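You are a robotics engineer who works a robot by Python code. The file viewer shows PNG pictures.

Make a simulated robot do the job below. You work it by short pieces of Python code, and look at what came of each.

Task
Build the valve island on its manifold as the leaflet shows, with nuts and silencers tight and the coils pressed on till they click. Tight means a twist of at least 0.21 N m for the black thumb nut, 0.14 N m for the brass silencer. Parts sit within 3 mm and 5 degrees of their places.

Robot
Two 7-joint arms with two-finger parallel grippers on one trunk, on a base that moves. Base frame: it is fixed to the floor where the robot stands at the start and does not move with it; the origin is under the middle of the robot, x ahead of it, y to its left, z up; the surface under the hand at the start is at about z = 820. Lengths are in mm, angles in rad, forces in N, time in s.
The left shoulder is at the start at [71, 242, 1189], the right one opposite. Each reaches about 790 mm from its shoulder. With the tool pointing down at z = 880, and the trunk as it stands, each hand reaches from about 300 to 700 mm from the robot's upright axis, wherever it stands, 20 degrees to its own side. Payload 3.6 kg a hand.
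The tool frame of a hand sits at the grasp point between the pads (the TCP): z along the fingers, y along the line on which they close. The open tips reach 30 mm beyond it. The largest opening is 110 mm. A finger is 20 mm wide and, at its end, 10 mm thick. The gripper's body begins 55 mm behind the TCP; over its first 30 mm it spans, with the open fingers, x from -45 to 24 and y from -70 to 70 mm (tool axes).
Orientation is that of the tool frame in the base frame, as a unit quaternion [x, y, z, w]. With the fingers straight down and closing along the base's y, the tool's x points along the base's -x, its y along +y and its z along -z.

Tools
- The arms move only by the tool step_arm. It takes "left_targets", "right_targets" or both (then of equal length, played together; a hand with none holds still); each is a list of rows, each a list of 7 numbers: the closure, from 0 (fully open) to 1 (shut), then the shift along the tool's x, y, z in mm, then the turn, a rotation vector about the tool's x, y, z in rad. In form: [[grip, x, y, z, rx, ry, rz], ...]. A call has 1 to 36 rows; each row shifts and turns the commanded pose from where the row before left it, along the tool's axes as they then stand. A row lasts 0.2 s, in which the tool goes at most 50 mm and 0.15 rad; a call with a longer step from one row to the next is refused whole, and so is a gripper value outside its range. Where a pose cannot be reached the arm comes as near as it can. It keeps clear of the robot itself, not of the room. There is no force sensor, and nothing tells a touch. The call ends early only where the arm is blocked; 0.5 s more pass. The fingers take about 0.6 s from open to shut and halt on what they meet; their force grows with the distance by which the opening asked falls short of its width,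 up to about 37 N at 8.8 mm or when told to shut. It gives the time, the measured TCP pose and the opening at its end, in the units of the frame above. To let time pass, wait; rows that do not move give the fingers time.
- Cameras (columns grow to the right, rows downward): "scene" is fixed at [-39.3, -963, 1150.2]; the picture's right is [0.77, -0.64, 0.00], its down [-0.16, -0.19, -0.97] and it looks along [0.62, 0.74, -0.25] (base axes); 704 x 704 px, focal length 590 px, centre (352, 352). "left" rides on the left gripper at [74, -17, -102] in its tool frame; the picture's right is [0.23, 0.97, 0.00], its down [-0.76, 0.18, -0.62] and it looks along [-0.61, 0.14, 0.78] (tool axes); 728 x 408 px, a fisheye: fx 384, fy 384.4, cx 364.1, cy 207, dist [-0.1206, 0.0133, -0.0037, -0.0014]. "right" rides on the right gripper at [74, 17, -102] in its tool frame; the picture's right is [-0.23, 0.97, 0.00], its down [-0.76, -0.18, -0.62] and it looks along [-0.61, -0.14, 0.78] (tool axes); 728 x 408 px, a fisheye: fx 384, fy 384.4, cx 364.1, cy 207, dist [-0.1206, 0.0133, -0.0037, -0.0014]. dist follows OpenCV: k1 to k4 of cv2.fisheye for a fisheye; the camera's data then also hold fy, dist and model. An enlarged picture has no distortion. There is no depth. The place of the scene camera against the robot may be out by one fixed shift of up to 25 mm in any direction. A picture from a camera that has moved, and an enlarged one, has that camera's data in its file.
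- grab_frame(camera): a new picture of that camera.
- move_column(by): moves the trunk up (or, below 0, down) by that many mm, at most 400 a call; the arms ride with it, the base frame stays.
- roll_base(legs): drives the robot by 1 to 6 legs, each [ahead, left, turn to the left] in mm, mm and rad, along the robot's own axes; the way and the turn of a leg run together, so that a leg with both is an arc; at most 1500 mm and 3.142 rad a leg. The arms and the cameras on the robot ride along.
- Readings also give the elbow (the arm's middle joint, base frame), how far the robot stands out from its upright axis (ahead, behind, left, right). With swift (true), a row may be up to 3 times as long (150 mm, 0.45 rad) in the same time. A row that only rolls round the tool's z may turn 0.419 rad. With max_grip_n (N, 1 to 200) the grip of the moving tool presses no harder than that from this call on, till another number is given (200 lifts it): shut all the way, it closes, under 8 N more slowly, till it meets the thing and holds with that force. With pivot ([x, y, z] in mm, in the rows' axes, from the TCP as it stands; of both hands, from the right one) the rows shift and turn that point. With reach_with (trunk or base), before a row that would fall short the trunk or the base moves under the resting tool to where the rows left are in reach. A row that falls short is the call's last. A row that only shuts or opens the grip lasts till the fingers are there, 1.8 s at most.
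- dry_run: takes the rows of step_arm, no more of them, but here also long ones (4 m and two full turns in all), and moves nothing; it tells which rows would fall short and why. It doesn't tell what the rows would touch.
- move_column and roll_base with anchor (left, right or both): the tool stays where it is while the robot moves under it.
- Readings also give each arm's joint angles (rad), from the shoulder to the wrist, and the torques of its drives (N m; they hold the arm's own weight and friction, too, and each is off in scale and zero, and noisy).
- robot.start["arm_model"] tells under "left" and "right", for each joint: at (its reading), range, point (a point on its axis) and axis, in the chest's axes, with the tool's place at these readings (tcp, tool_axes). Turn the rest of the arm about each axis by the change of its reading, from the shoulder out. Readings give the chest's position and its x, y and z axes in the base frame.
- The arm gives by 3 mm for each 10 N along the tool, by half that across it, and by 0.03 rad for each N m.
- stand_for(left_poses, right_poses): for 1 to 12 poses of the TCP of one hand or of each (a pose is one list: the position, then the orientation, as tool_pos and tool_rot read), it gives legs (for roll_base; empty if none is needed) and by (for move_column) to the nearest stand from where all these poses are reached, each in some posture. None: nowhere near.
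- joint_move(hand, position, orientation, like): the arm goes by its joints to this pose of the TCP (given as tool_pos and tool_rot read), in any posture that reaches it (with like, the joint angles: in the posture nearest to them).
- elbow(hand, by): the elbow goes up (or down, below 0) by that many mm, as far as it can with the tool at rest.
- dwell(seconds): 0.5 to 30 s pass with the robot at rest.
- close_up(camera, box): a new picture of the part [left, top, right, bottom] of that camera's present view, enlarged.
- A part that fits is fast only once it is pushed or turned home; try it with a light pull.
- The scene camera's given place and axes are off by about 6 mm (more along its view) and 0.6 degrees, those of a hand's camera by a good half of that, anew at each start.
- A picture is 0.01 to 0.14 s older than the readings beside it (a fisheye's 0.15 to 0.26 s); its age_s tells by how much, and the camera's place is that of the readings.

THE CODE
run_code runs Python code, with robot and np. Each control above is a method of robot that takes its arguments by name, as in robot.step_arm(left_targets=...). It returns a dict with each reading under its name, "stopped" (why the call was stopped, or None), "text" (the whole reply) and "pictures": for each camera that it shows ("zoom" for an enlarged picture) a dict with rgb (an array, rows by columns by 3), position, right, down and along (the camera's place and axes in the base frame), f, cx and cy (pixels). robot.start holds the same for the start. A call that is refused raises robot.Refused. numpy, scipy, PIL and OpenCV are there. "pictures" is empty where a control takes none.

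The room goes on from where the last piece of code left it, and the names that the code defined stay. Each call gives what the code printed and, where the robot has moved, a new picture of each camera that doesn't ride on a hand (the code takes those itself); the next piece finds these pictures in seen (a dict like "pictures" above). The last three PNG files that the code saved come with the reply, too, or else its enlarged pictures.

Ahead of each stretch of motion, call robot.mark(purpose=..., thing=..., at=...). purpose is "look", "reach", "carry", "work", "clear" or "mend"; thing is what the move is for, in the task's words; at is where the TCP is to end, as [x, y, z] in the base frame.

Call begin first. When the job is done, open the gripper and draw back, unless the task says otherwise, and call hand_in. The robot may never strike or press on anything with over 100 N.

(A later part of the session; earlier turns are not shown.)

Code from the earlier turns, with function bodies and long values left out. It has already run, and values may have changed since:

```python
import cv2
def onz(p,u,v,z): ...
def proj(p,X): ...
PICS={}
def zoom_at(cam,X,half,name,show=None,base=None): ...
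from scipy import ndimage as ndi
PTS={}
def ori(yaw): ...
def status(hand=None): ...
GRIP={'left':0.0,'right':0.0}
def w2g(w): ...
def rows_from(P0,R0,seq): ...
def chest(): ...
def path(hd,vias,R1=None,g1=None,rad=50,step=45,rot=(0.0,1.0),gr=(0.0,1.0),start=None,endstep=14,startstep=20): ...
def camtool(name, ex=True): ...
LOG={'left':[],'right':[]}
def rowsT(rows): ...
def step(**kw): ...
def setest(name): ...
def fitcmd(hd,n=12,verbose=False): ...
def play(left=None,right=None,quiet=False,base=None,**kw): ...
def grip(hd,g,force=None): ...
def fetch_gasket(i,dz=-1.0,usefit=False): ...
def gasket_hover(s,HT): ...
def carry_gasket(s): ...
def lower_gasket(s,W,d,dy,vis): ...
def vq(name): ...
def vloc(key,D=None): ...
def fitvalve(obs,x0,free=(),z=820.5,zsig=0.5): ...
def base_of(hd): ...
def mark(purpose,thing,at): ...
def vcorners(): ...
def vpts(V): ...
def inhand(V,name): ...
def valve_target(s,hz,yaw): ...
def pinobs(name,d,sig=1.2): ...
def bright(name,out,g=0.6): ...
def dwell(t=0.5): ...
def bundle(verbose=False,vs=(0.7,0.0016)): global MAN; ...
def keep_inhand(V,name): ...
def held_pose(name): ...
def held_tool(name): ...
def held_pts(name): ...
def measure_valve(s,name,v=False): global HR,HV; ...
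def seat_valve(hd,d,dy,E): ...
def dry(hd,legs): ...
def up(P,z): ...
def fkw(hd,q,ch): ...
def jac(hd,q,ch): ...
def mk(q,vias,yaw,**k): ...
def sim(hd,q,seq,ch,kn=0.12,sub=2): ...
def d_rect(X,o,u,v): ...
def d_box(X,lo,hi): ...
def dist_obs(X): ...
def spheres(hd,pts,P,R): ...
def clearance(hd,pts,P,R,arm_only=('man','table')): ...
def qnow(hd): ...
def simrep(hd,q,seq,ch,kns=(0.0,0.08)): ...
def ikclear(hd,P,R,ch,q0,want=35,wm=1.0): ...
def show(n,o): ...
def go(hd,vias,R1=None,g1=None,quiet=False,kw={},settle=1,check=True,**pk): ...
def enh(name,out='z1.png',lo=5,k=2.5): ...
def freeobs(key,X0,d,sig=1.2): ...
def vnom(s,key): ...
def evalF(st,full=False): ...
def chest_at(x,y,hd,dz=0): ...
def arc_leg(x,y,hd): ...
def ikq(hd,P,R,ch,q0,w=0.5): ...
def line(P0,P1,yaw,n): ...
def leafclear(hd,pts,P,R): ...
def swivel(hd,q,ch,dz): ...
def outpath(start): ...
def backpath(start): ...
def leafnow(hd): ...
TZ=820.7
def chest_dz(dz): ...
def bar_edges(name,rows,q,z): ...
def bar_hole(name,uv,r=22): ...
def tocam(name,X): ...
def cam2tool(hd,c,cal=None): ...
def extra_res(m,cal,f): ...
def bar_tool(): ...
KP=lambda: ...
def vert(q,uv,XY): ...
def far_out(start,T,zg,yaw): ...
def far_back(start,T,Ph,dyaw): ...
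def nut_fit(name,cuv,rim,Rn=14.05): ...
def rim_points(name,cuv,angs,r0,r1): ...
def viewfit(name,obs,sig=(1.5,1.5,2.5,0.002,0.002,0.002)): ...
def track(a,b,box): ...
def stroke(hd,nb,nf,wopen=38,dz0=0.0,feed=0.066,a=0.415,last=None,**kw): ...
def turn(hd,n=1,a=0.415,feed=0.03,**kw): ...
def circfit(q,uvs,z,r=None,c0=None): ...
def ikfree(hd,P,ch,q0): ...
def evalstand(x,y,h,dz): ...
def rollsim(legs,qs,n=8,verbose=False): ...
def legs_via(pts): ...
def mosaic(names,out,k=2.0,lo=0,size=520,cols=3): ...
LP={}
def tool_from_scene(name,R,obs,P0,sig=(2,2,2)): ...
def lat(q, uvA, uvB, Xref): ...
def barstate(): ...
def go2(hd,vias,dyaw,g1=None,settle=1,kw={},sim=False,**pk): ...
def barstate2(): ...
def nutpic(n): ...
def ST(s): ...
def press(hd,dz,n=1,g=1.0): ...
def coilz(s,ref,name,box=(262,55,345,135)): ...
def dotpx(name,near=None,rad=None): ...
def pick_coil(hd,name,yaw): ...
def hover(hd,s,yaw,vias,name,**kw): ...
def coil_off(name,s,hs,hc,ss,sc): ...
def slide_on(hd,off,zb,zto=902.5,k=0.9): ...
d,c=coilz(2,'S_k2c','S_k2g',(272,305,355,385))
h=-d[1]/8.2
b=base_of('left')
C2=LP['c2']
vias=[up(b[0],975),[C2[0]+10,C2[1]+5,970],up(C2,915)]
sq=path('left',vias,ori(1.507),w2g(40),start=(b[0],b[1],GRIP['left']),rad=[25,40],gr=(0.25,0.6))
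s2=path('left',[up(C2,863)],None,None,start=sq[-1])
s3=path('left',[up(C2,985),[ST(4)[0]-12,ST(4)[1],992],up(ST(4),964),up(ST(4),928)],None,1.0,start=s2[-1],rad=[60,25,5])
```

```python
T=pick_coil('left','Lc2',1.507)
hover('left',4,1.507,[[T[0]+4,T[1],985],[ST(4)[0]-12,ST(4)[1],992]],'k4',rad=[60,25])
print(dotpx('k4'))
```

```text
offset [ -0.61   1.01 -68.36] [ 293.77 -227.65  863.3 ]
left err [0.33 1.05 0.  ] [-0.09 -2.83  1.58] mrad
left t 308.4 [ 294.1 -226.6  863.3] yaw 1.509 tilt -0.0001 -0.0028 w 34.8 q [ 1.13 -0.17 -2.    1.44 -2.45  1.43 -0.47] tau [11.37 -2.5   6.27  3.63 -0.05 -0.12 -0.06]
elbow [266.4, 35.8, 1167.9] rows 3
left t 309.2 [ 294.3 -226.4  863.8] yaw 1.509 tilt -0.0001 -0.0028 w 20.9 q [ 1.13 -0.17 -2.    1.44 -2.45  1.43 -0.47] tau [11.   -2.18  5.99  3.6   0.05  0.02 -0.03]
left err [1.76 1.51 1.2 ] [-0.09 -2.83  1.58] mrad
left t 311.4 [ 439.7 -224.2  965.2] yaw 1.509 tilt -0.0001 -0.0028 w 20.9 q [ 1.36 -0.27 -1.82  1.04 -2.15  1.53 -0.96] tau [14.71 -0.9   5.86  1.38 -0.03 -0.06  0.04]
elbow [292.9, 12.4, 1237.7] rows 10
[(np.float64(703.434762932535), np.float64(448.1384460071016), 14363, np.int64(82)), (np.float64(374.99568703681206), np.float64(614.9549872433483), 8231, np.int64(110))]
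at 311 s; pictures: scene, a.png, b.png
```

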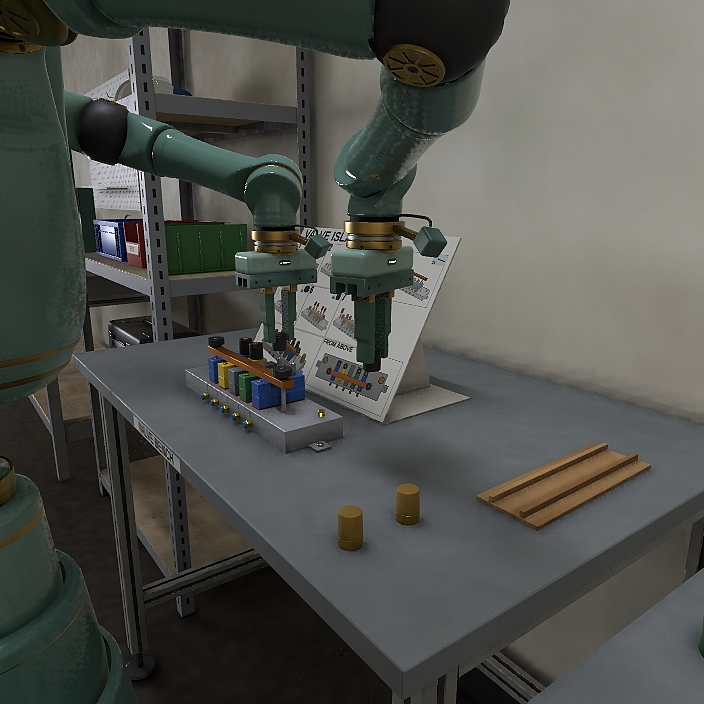

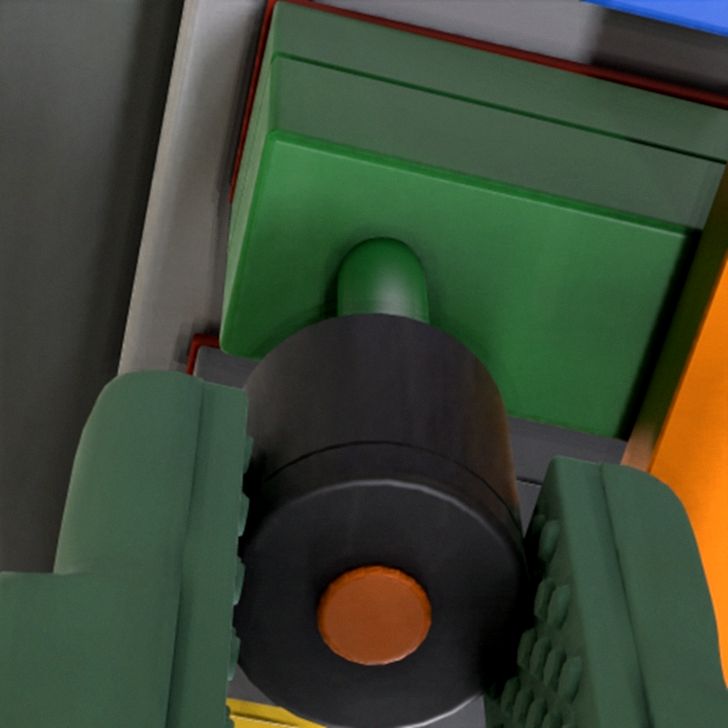

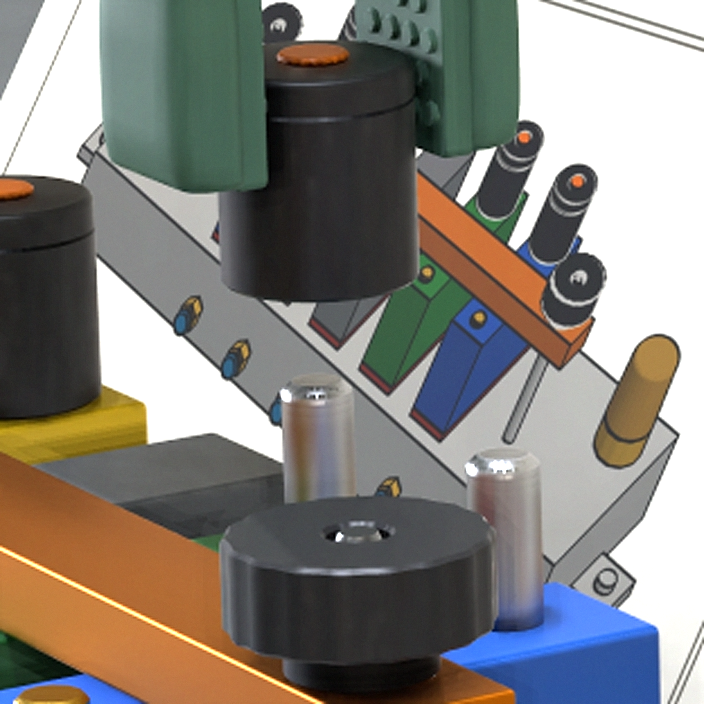

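```python
off,zb=coil_off('k4',4,(382.5,290),(375,616),(319,445),(320.5,276))
D=slide_on('left',off,zb)
sc=abs(proj(vq('S_k4'),up(ST(4),930))[0][1]-proj(vq('S_k4'),up(ST(4),920))[0][1])/10
d,c=coilz(4,'S_k4','S_k4b',(272,44,352,124)); print(sc,d,c,'moved',d[1]/sc,'of',D); enh('S_k4b','b.png',0,2.0)
```

```text
[0.97 0.22] 1.65 [ 0.84 -0.54] 0.76 off [1.49 0.92] bottom z 922.5296960598314
left err [ 1.71 -0.22 -0.01] [ 2.86 -2.67  2.62] mrad
left t 312.4 [ 438.5 -226.6  944.1] yaw 1.510 tilt -0.0029 -0.0027 w 20.9 q [ 1.32 -0.29 -1.84  0.99 -2.16  1.5  -0.96] tau [13.98 -2.94  6.21  2.71  0.41  0.09 -0.01]
8.74044821592967 [ -2.84 186.99] 0.95107293 moved 21.393422620262342 of 20.029696059831394
at 312 s; pictures: scene, b.png
```

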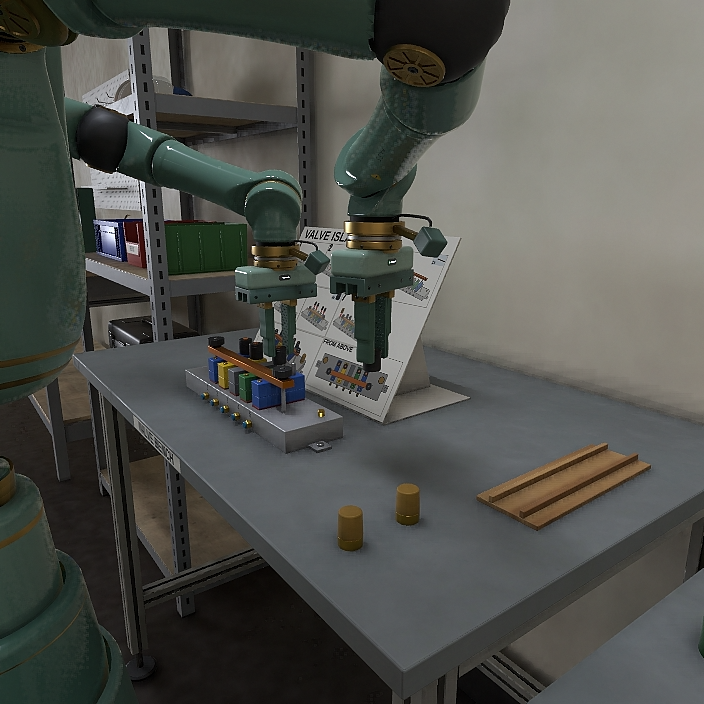

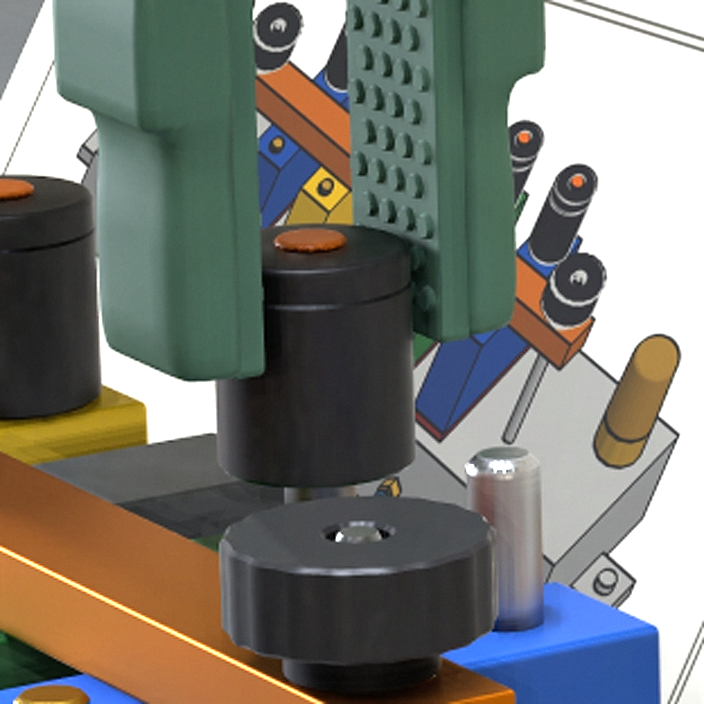

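```python
def press_home(hd,s,togo,ref,box,sc,push=5.2,pull=1.4):
    mark('work','coil',up(ST(s),935))
    zs=[(togo-1)/2,(togo-1)/2,3,push-2,0]
    r=step(**{hd+'_targets':[[1,0,0,z,0,0,0] for z in zs]}); LOG[hd][-1]['free']=False; status(hd)
    d,c=coilz(s,ref,ref+'_p',box); mv=d[1]/sc; print(d,c,'moved',mv,'of',togo)
    if abs(mv-togo)>0.7: print('check'); return
    press(hd,-(togo+push-mv+pull),2)
    bx=tuple(int(round(t)) for t in np.array(box)+np.r_[d,d])
    print('after pull',coilz(s,ref+'_p',ref+'_q',bx)); enh(ref+'_q','b.png',0,2.0)
    print('dot z',vert(vq(ref+'_q'),dotpx(ref+'_q',((bx[0]+bx[2])/2,bx[1]+12))[0][:2],ST(s)))
press_home('left',4,9.4,'S_k4b',(270,231,350,311),8.7)
print('dot z st2',vert(vq('S_k2i'),dotpx('S_k2i',(310,324))[0][:2],ST(2)),'st1',vert(vq('S_k1e'),dotpx('S_k1e',(318,332))[0][:2],ST(1)))
```

```text
left t 313.5 [ 438.3 -224.8  933.9] yaw 1.510 tilt -0.0015 -0.0042 w 20.9 q [ 1.29 -0.3  -1.85  0.95 -2.17  1.48 -0.97] tau [ 8.43 -2.48  3.61  2.5   0.78 -0.11 -0.11]
[ 4.42 81.64] 0.96546 moved 9.383785803427642 of 9.4
t 314.2 z [438.3, -224.7, 933.9] tau [14.66 -3.74  6.89  2.63  0.55  0.2  -0.06] None
after pull (array([-0.21, -0.4 ]), np.float32(0.9728877))
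dot z [ 437.94 -225.71  917.33]
dot z st2 [ 443.11 -149.53  917.18] st1 [ 445.8  -111.98  917.18]
at 314 s; pictures: scene, b.png
```

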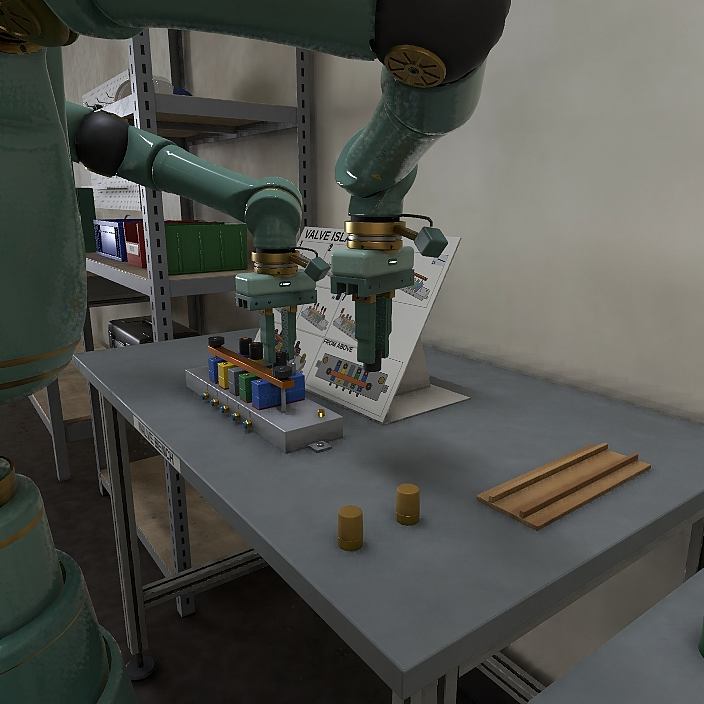

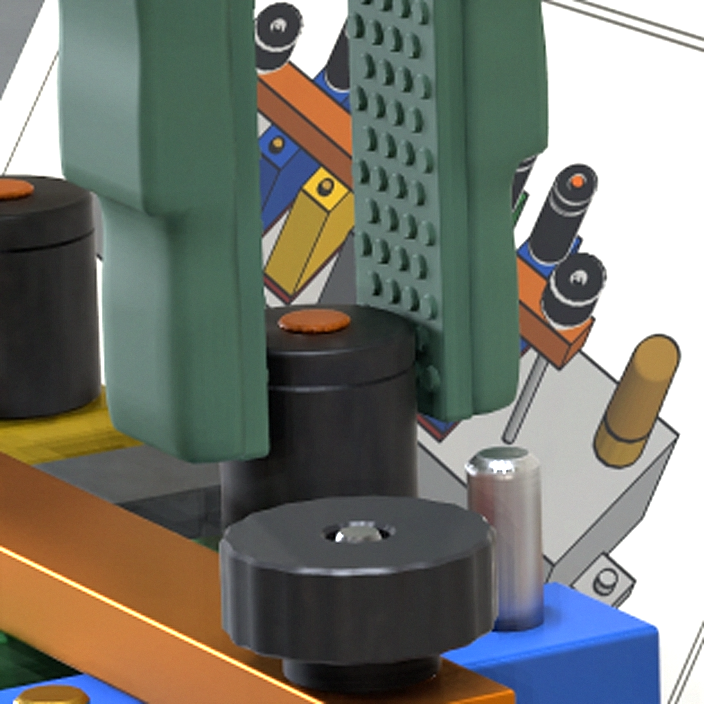

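```python
mark('clear','coil',up(ST(4),975))
grip('left',w2g(29)); LOG['left'][-1]['free']=True
zoom_at('scene',up(ST(4),918),26,'S_k4f'); print('coil',track('S_k4b_q','S_k4f',(275,311,353,391))); enh('S_k4f','c.png',0,2.0)
bL=base_of('left'); bR=base_of('right')
PARKL=np.array([275,170,1050.])
sqL=path('left',[up(bL[0],1005),PARKL],ori(1.75),w2g(70),start=(bL[0],bL[1],GRIP['left']),rad=45,gr=(0.15,0.7),rot=(0.15,1))
TR=up(ST(5),964)-ori(1.85).apply([-0.4,0,0])
sqR=path('right',[[TR[0],TR[1]-25,990],TR],ori(1.85),1.0,start=(bR[0],bR[1],1.0),rad=25)
sqR=[(bR[0],bR[1],1.0)]*4+sqR+sqR[-1:]*2
n=max(len(sqL),len(sqR)); sqL+=sqL[-1:]*(n-len(sqL)); sqR+=sqR[-1:]*(n-len(sqR))
simrep('left',qnow('left'),sqL,chest()); simrep('right',qnow('right'),sqR,chest())
t=robot.dry_run(left_targets=rows_from(*bL,sqL),right_targets=rows_from(*bR,sqR))['text']; print(t,n)
assert 'every row' in t
mark('carry','coil',TR)
r=play(left=sqL,right=sqR,base={'left':bL,'right':bR})
zoom_at('right',ST(5)+np.array([0,0,8]),62,'k5'); enh('k5','a.png',5,2.2)
zoom_at('scene',up(ST(5),918),26,'S_k5'); enh('S_k5','b.png',0,2.0); print(dotpx('k5'))
```

```text
left t 315.0 [ 438.4 -226.6  935.7] yaw 1.509 tilt -0.0001 -0.0028 w 28.8 q [ 1.3  -0.3  -1.85  0.97 -2.17  1.48 -0.96] tau [14.02 -2.28  5.64  1.5   0.05 -0.02 -0.07]
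coil (array([-0.03, -0.06]), np.float32(0.9841773))
  sim 0.00: clear 109 leaf17 at 0/26 err 0.0 margin 0.11 q end [ 1.68  1.18 -1.95  2.24 -2.22  1.56 -1.  ] elbow [  71.    359.08 1320.3 ]
  sim 0.08: clear 109 leaf17 at 0/26 err 0.0 margin 0.11 q end [ 1.7   1.18 -1.97  2.24 -2.21  1.55 -0.99] elbow [  71.71  358.91 1322.47]
  sim 0.00: clear 116 fin17 at 20/26 err 0.0 margin 0.44 q end [ 1.13  0.72 -1.5   1.89  1.67 -1.74  0.1 ] elbow [ 368.35 -541.29 1202.66]
  sim 0.08: clear 116 fin17 at 20/26 err 0.0 margin 0.44 q end [ 1.13  0.72 -1.5   1.89  1.67 -1.74  0.1 ] elbow [ 368.35 -541.29 1202.66]
every row is in reach 13
left err [ 1.1 -0.6 -0.7] [-1.53  1.28  3.4 ] mrad
left t 318.2 [ 276.1  169.4 1049.3] yaw 1.753 tilt 0.0013 0.0015 w 69.7 q [ 1.65  1.18 -1.9   2.24 -2.23  1.58 -1.01] tau [10.05  0.76  6.35  2.07  0.04  0.02 -0.04]
right err [-0.65  0.88  1.7 ] [0.81 4.4  4.59] mrad
right t 318.2 [ 436.3 -263.4  965.7] yaw 1.855 tilt -0.0020 0.0040 w 20.8 q [ 1.15  0.72 -1.52  1.89  1.68 -1.72  0.1 ] tau [13.67  1.66  7.7   2.82  0.05  0.01 -0.17]
[(np.float64(696.7397033991631), np.float64(385.56757947287275), 27242, np.int64(86)), (np.float64(351.02721489161166), np.float64(665.3945570216777), 8488, np.int64(114))]
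at 318 s; pictures: scene, c.png, a.png, b.png
```

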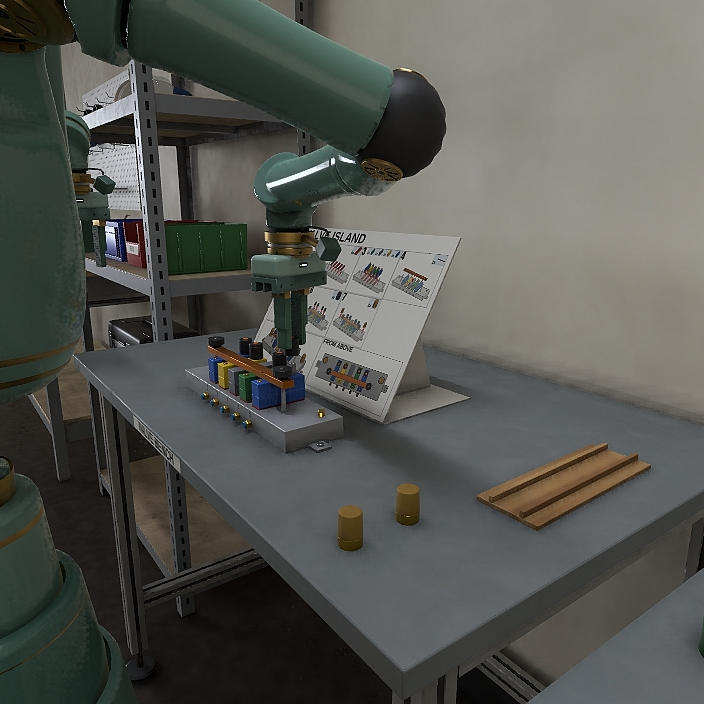

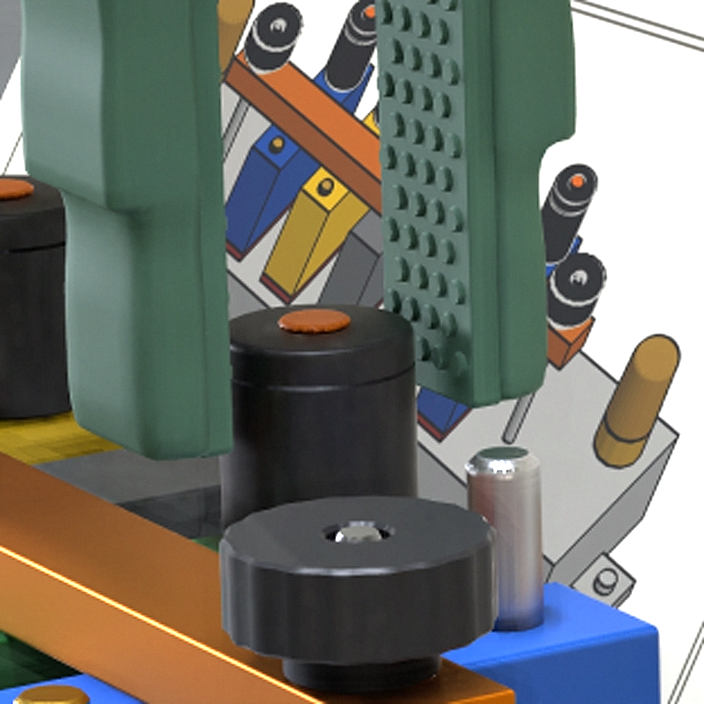

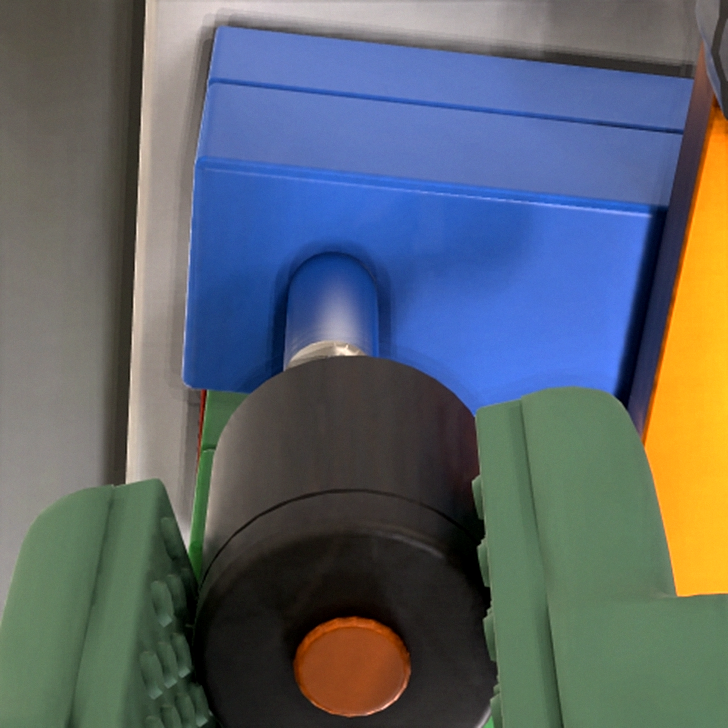

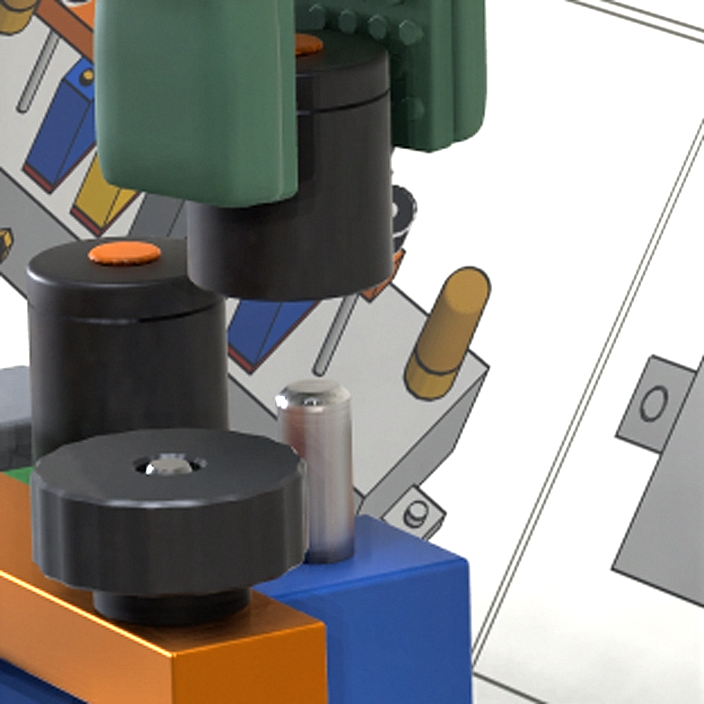

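```python
off,zb=coil_off('k5',5,(332,320),(352,666),(314.5,402),(291.5,275))
q=vq('k5'); print('stem base',onz(q,332.5,296,891.7),'dot',onz(q,352,666,zb+25.6), camtool('k5')[0])
```

```text
[1.   0.01] -1.9 [ 0.83 -0.56] -2.1 off [-1.91  0.93] bottom z 922.9650030808725
stem base [ 437.96 -263.47  891.7 ] dot [ 435.99 -261.9   948.57] [ 435.74 -263.33  966.43]
at 318 s; pictures: none, as the robot has not moved
```

```python
D=slide_on('right',np.array([-1.93,1.15]),zb,k=1.0)
sc=abs(proj(vq('S_k5'),up(ST(5),930))[0][1]-proj(vq('S_k5'),up(ST(5),920))[0][1])/10
d,c=coilz(5,'S_k5','S_k5b',(298,28,385,125)); print(sc,d,c,'moved',d[1]/sc,'of',D); enh('S_k5b','b.png',0,2.0)
```

```text
right err [-1.    0.14  0.03] [1.42 5.32 3.21] mrad
right t 319.4 [ 437.6 -265.   944. ] yaw 1.855 tilt -0.0036 0.0052 w 20.8 q [ 1.1   0.71 -1.52  1.85  1.62 -1.68  0.06] tau [12.87  2.05  7.61  2.99 -0.08  0.04 -0.16]
9.01704590749288 [ 28.96 190.33] 0.9213584 moved 21.10777023268371 of 20.46500308087252
at 319 s; pictures: scene, b.png
```

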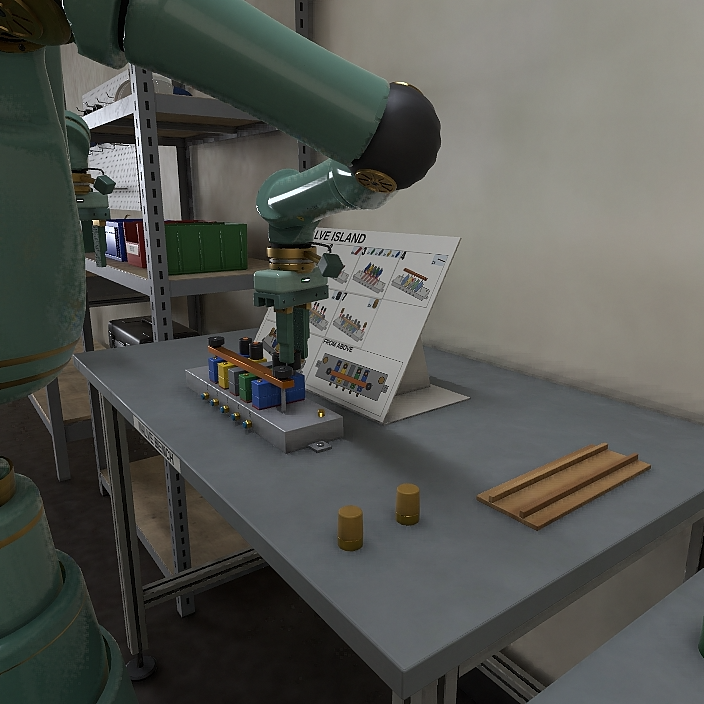

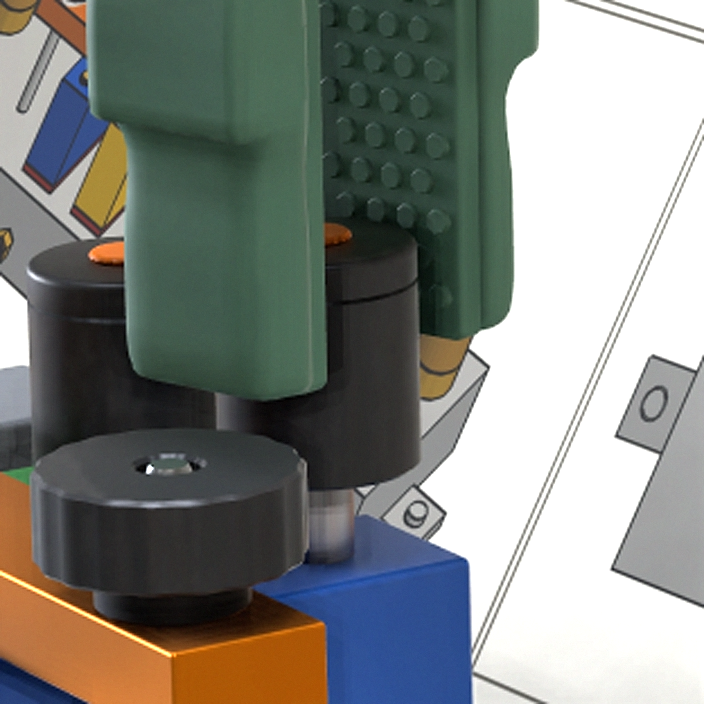

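```python
press_home('right',5,10.1,'S_k5b',(327,218,414,315),8.95)
```

```text
right t 320.4 [ 436.7 -264.7  934.2] yaw 1.855 tilt -0.0020 0.0040 w 20.8 q [ 1.08  0.69 -1.52  1.81  1.59 -1.66  0.04] tau [ 9.35  1.23  4.56  1.15 -0.41  0.47 -0.15]
[-2.25 90.07] 0.9554177 moved 10.06397369021144 of 10.1
t 321.0 z [436.8, -264.7, 934.2] tau [15.09  2.26  8.86  2.47 -0.74 -0.05 -0.11] None
after pull (array([0.37, 0.06]), np.float32(0.9829728))
dot z [ 438.87 -265.26  917.56]
at 321 s; pictures: scene, b.png
```

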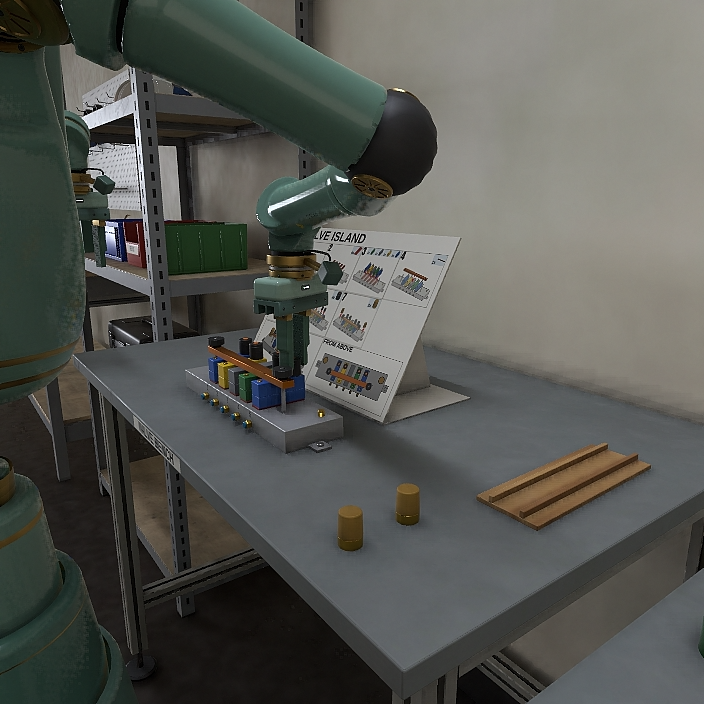

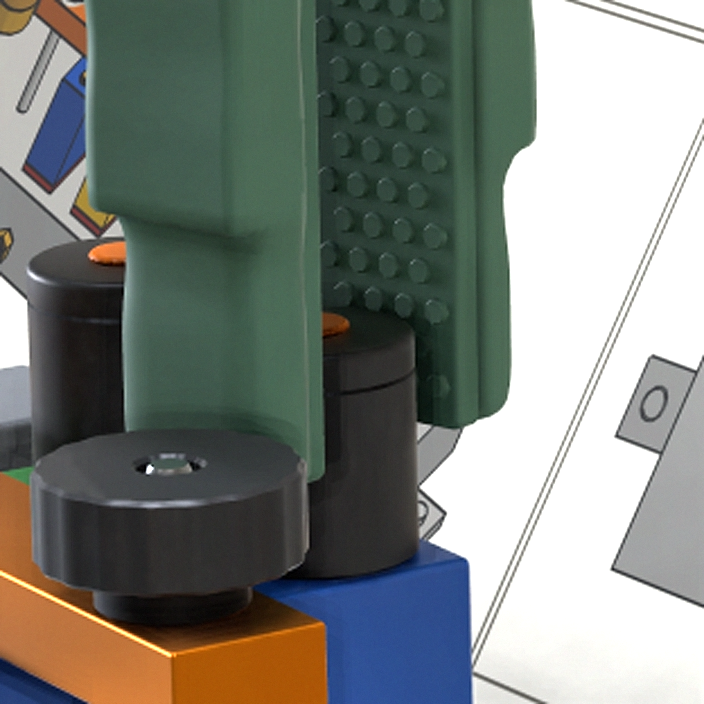

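```python
mark('clear','coil',up(ST(5),975))
grip('right',w2g(29)); LOG['right'][-1]['free']=True
zoom_at('scene',up(ST(5),918),26,'S_k5f'); print('coil',track('S_k5b_q','S_k5f',(330,340,412,410))); enh('S_k5f','c.png',0,2.0)
SA=up(LP['s2'],856.2); SB=up(LP['s1'],856.2)
b=base_of('right')
vias=[up(b[0],985),[SA[0]+8,SA[1]+35,975],up(SA,922)]
sq=path('right',vias,ori(2.0),w2g(46),start=(b[0],b[1],GRIP['right']),rad=[30,50],gr=(0.15,0.6),rot=(0.15,0.9)); simrep('right',qnow('right'),sq,chest())
mark('reach','brass silencer',up(SA,922))
r=go('right',vias,ori(2.0),w2g(46),rad=[30,50],gr=(0.15,0.6),rot=(0.15,0.9),settle=2)
zoom_at('right',up(SA,848),62,'Rsa'); enh('Rsa','a.png',5,1.8); print(proj(vq('Rsa'),SA))
zoom_at('scene',up(SA,868),62,'S_Rsa'); enh('S_Rsa','b.png',0,1.8)
```

```text
right t 321.7 [ 439.3 -264.5  934.9] yaw 1.853 tilt 0.0056 0.0008 w 28.8 q [ 1.09  0.69 -1.53  1.82  1.59 -1.67  0.05] tau [13.33  1.04  7.3   3.25  0.02 -0.05 -0.1 ]
coil (array([-0.01,  0.06]), np.float32(0.85633206))
  sim 0.00: clear 111 leaf17 at 0/20 err 0.0 margin 0.33 q end [ 0.86  1.56 -1.58  2.02  1.45 -1.05 -0.89] elbow [ 200.68 -714.24 1300.9 ]
  sim 0.08: clear 111 leaf17 at 0/20 err 0.0 margin 0.33 q end [ 0.86  1.56 -1.58  2.02  1.45 -1.05 -0.89] elbow [ 200.68 -714.24 1300.9 ]
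right err [-0.69  1.45  0.3 ] [ 2.77  0.6  -0.  ] mrad
right t 324.2 [ 366.8 -570.2  922.3] yaw 2.000 tilt -0.0028 -0.0006 w 46.1 q [ 0.83  1.57 -1.55  2.02  1.45 -1.04 -0.89] tau [ 5.57  8.92  5.91  1.92 -0.04 -0.08 -0.11]
elbow [200.8, -712.3, 1299.8] rows 12
[[344.47 468.04]]
at 324 s; pictures: scene, c.png, a.png, b.png
```

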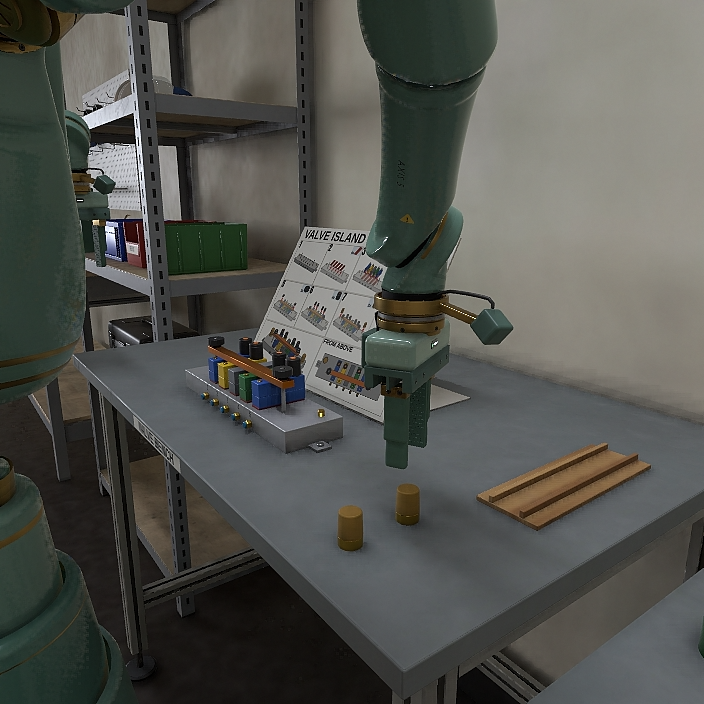

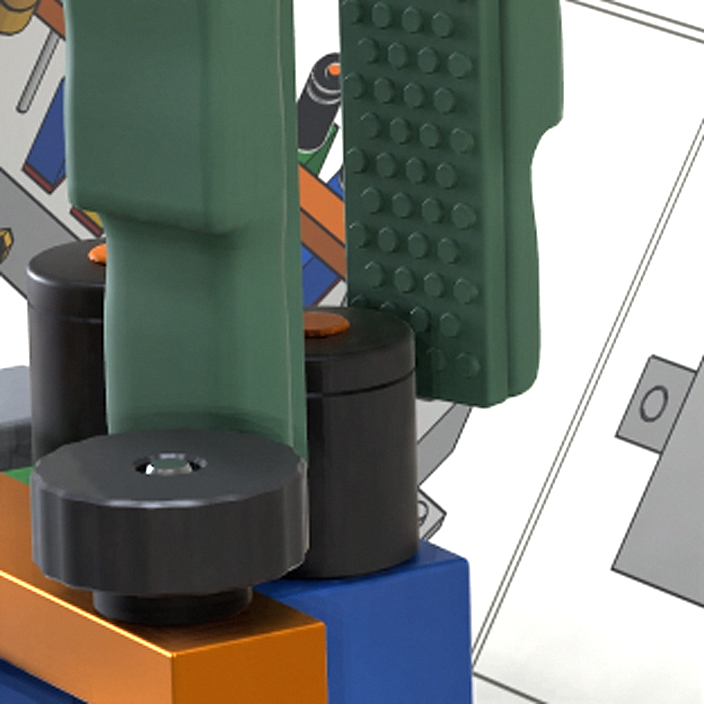

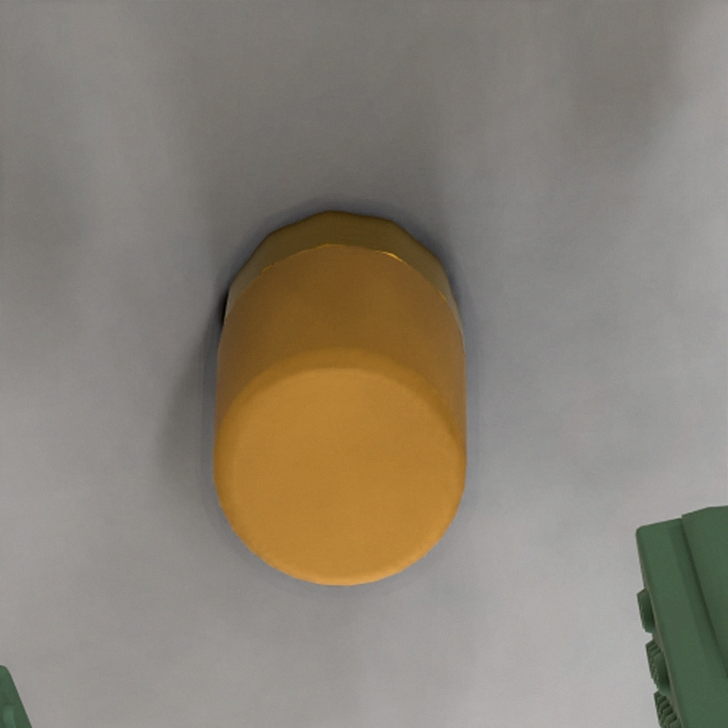

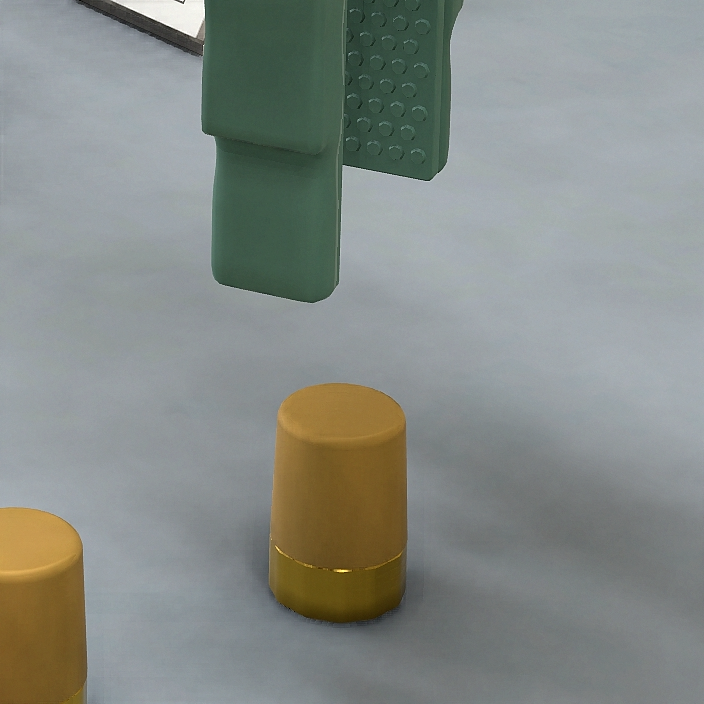

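```python
q=vq('Rsa'); Pt,Rt=camtool('Rsa')
def rim_col(name,cuv,angs,r0,r1):
    im=np.asarray(PICS[name]['rgb']).astype(np.float32); im=cv2.GaussianBlur((im[...,0]-im[...,2])/(im.sum(2)+20),(0,0),1.0); out=[]
    for a in np.radians(angs):
        rr=np.arange(r0,r1,0.5); xs=cuv[0]-.5+rr*np.cos(a); ys=cuv[1]-.5+rr*np.sin(a); pr=ndi.map_coordinates(im,[ys,xs],order=1)
        j=np.argmin(np.gradient(pr)); out.append((xs[j]+.5,ys[j]+.5))
    return out
top=rim_col('Rsa',(340,465),np.arange(0,181,12),100,145); bot=rim_col('Rsa',(342,325),np.arange(205,336,8),95,140)
for z in (853,855,857):
    c,e=circfit(q,top,z,c0=SA); print(z,c,e)
cb,eb=circfit(q,bot,TZ+0.3,c0=SA); print(cb,eb,'tool',Pt,base_of('right')[0])
qs=vq('S_Rsa')
for sx,sy in ((10,23),(10,-23)): print(proj(qs,Pt+Rt.apply([sx,sy,30])))
print(proj(qs,SA),proj(qs,up(SA,TZ)))
```

```text
853 [ 367.57 -569.74   11.65] 0.04567920425942518
855 [ 367.72 -570.64   11.52] 0.04513970657934152
857 [ 367.87 -571.54   11.38] 0.044600246264810295
[ 367.79 -570.71   12.45] 0.1495077677206993 tool [ 366.09 -569.07  922.62] [ 367.33 -571.4   921.99]
[[338.21 283.77]]
[[427.65 183.02]]
[[342.21 410.98]] [[337.43 587.85]]
at 324 s; pictures: none, as the robot has not moved
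```

```python
b=base_of('right'); T=b[0]+np.array([1.6,-1.75,0]); T[2]=866.0
mark('reach','brass silencer',T)
r=go('right',[up(T,895),T],ori(2.0),w2g(36),rad=8,settle=2,gr=(0.3,1))
zoom_at('right',up(SA,848),75,'Rsa2'); enh('Rsa2','a.png',5,1.8)
zoom_at('scene',up(SA,842),36,'S_Rsa2'); enh('S_Rsa2','b.png',0,1.8)
def sil_in_tool(name,r_top=11.52):
    q=vq(name); Pt,Rt=camtool(name); c0=proj(q,Pt+Rt.apply([0,0,11]))[0]; e=proj(q,Pt+Rt.apply([0,11.5,11]))[0]; rp=np.linalg.norm(e-c0)
    top=rim_col(name,c0,np.arange(30,151,8),0.65*rp,1.25*rp); bcen=proj(q,Pt+Rt.apply([0,0,45.3]))[0]; e=proj(q,Pt+Rt.apply([0,12.4,45.3]))[0]; rb=np.linalg.norm(e-bcen)
    bot=rim_col(name,bcen,np.arange(230,311,5),0.6*rb,1.3*rb)
    return q,Pt,Rt,top,bot
q,Pt,Rt,top,bot=sil_in_tool('Rsa2')
for z in (854,855,856):
    c,e=circfit(q,top,z,r=11.52,c0=SA); print(z,c[:2],round(e,2),Rt.inv().apply(np.r_[c[:2],z]-Pt))
cb,eb=circfit(q,bot,TZ+0.3,r=12.45,c0=SA); print(cb[:2],eb,Rt.inv().apply(np.r_[cb[:2],TZ]-Pt),Pt)
qs=vq('S_Rsa2')
for sx,sy in ((10,18),(10,-18)): print(proj(qs,Pt+Rt.apply([sx,sy,30])))
print(proj(qs,up(Pt,855)),proj(qs,up(SA,855)))
```

```text
right err [-0.83 -0.65 -0.6 ] [ 0.6  -2.76 -4.45] mrad
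right t 325.3 [ 368.1 -573.8  865.4] yaw 1.996 tilt 0.0006 -0.0028 w 36.2 q [ 0.76  1.44 -1.59  1.86  1.34 -0.92 -0.9 ] tau [ 5.27  9.44  5.34  1.89  0.    0.08 -0.13]
elbow [223.4, -701.8, 1268.2] rows 5
854 [ 368.1 -571.5] 0.11 [-1.43  0.1  10.99]
855 [ 368.25 -572.32] 0.13 [-0.62  0.3   9.99]
856 [ 368.4  -573.14] 0.16 [0.19 0.5  9.  ]
[ 368.24 -572.28] 0.18351592838538267 [-0.76  0.32 44.29] [ 368.76 -572.74  865.  ]
[[377.42 524.23]]
[[493.64 365.33]]
[[350.9  249.15]] [[334.88 248.99]]
at 325 s; pictures: scene, a.png, b.png
```

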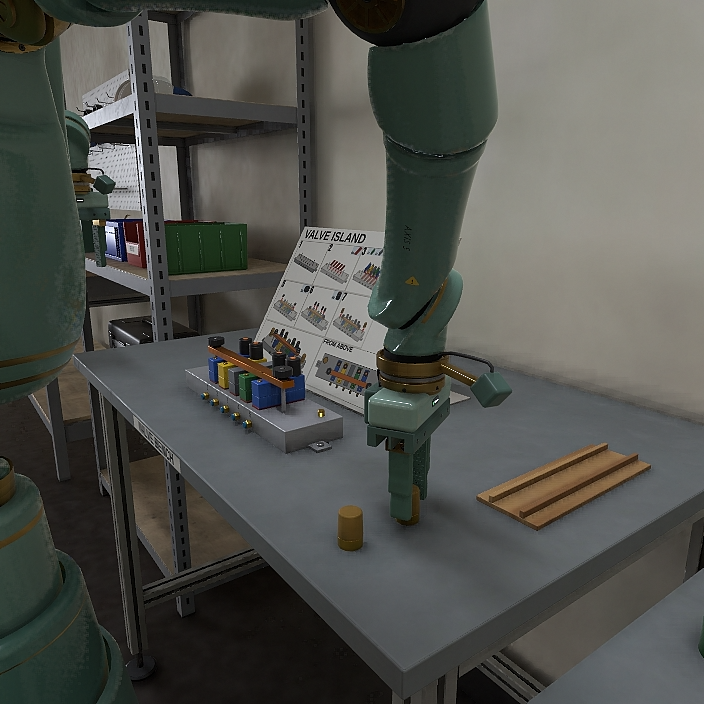

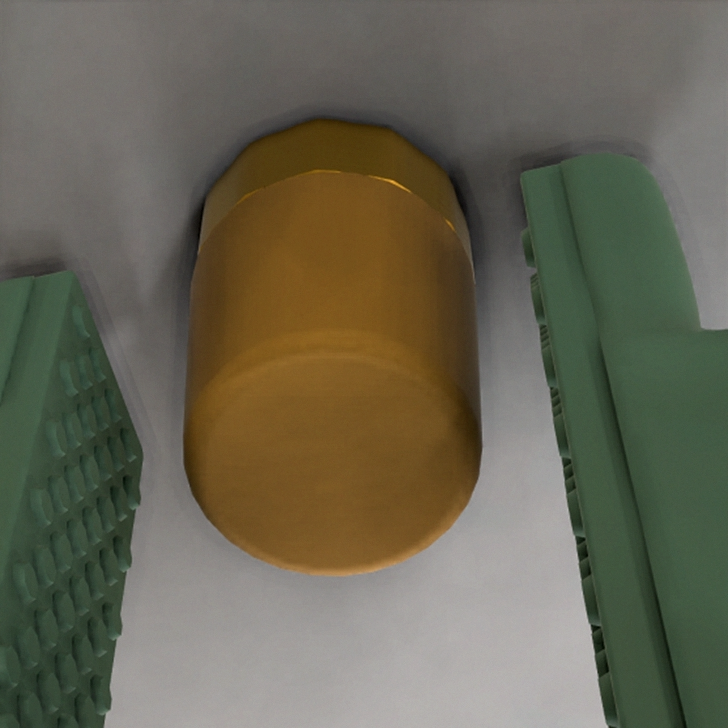

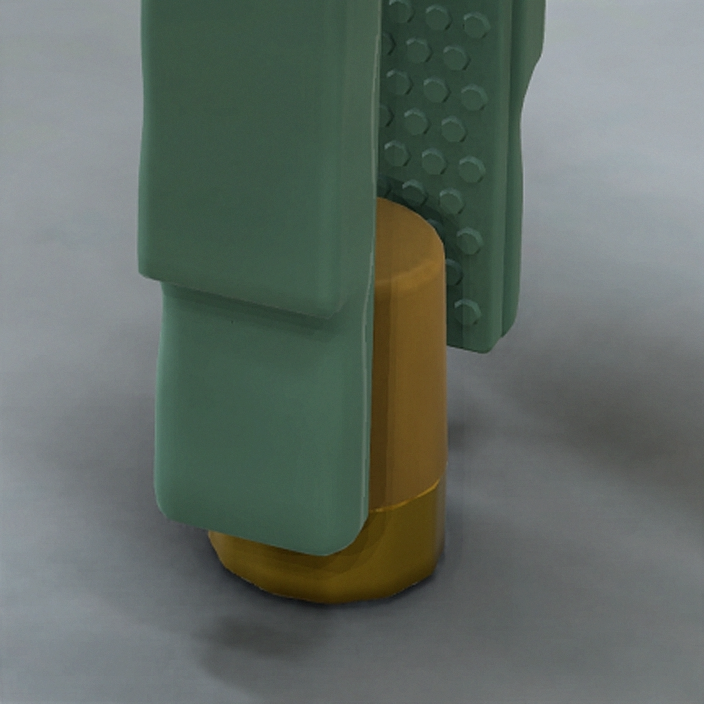

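```python
qs=vq('S_nipm'); print(onz(qs,308,284,862.4),vert(qs,(308,284),PTS[('f','nip',-1,0)]),vert(qs,(310,388),PTS[('f','nip',-1,0)]),onz(qs,310,388,852.8),PTS[('f','nip',-1,0)])
r=step(right_targets=[[w2g(31),-0.7,0.2,0,0,0,0],[1,0,0,0,0,0,0]],max_grip_n=30); GRIP['right']=1.0; LOG['right'][-1]['free']=False; status('right')
assert 20<r['right_grip_width']<26
NM=PTS[('f','nip',-1,0)].copy(); TH=up(NM,862.4+44.5+20)
b=base_of('right')
vias=[[b[0][0]+2,b[0][1]+3,950],[NM[0]-4,NM[1]-22,955],TH]
sq=path('right',vias,ori(2.5),1.0,start=(b[0],b[1],1.0),rad=[45,20],rot=(0.1,0.85)); simrep('right',qnow('right'),sq,chest()); print([np.round(s[0]).tolist() for s in sq])
mark('carry','brass silencer',TH)
r=go('right',vias,ori(2.5),1.0,rad=[45,20],rot=(0.1,0.85),settle=2)
zoom_at('right',up(NM,872),75,'Rnm'); enh('Rnm','a.png',5,1.6)
zoom_at('scene',up(NM,878),28,'S_Rnm'); enh('S_Rnm','b.png',0,1.8)
```

```text
[ 427.4  -343.75  862.4 ] [ 428.11 -342.8   861.96] [ 428.15 -342.83  852.48] [ 427.65 -343.5   852.8 ] [ 428.24 -342.9   861.89]
right t 326.5 [ 368.2 -572.4  864.3] yaw 1.998 tilt 0.0006 -0.0028 w 22.8 q [ 0.75  1.44 -1.59  1.87  1.34 -0.92 -0.9 ] tau [ 6.04  8.69  5.6   1.07  0.01  0.   -0.13]
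  sim 0.00: clear 117 leaf19 at 17/18 err 0.0 margin 0.40 q end [ 0.99  0.92 -1.48  1.94  1.53 -1.58 -0.74] elbow [ 327.77 -601.27 1200.38]
  sim 0.08: clear 117 leaf19 at 17/18 err 0.0 margin 0.40 q end [ 0.99  0.92 -1.48  1.94  1.53 -1.58 -0.74] elbow [ 327.77 -601.27 1200.38]
[[369.0, -572.0, 890.0], [371.0, -566.0, 929.0], [380.0, -533.0, 951.0], [390.0, -493.0, 952.0], [401.0, -452.0, 953.0], [412.0, -412.0, 954.0], [422.0, -374.0, 954.0], [427.0, -352.0, 938.0], [428.0, -343.0, 927.0]]
right err [-2.14 -0.   -0.3 ] [ 3.8  -1.26  0.62] mrad
right t 328.8 [ 426.1 -342.9  926.6] yaw 2.501 tilt -0.0013 -0.0038 w 22.8 q [ 1.04  0.93 -1.54  1.96  1.53 -1.55 -0.73] tau [11.03  3.86  7.29  3.05 -0.08  0.08 -0.15]
elbow [329.5, -602.8, 1203.5] rows 11
at 329 s; pictures: scene, a.png, b.png
```

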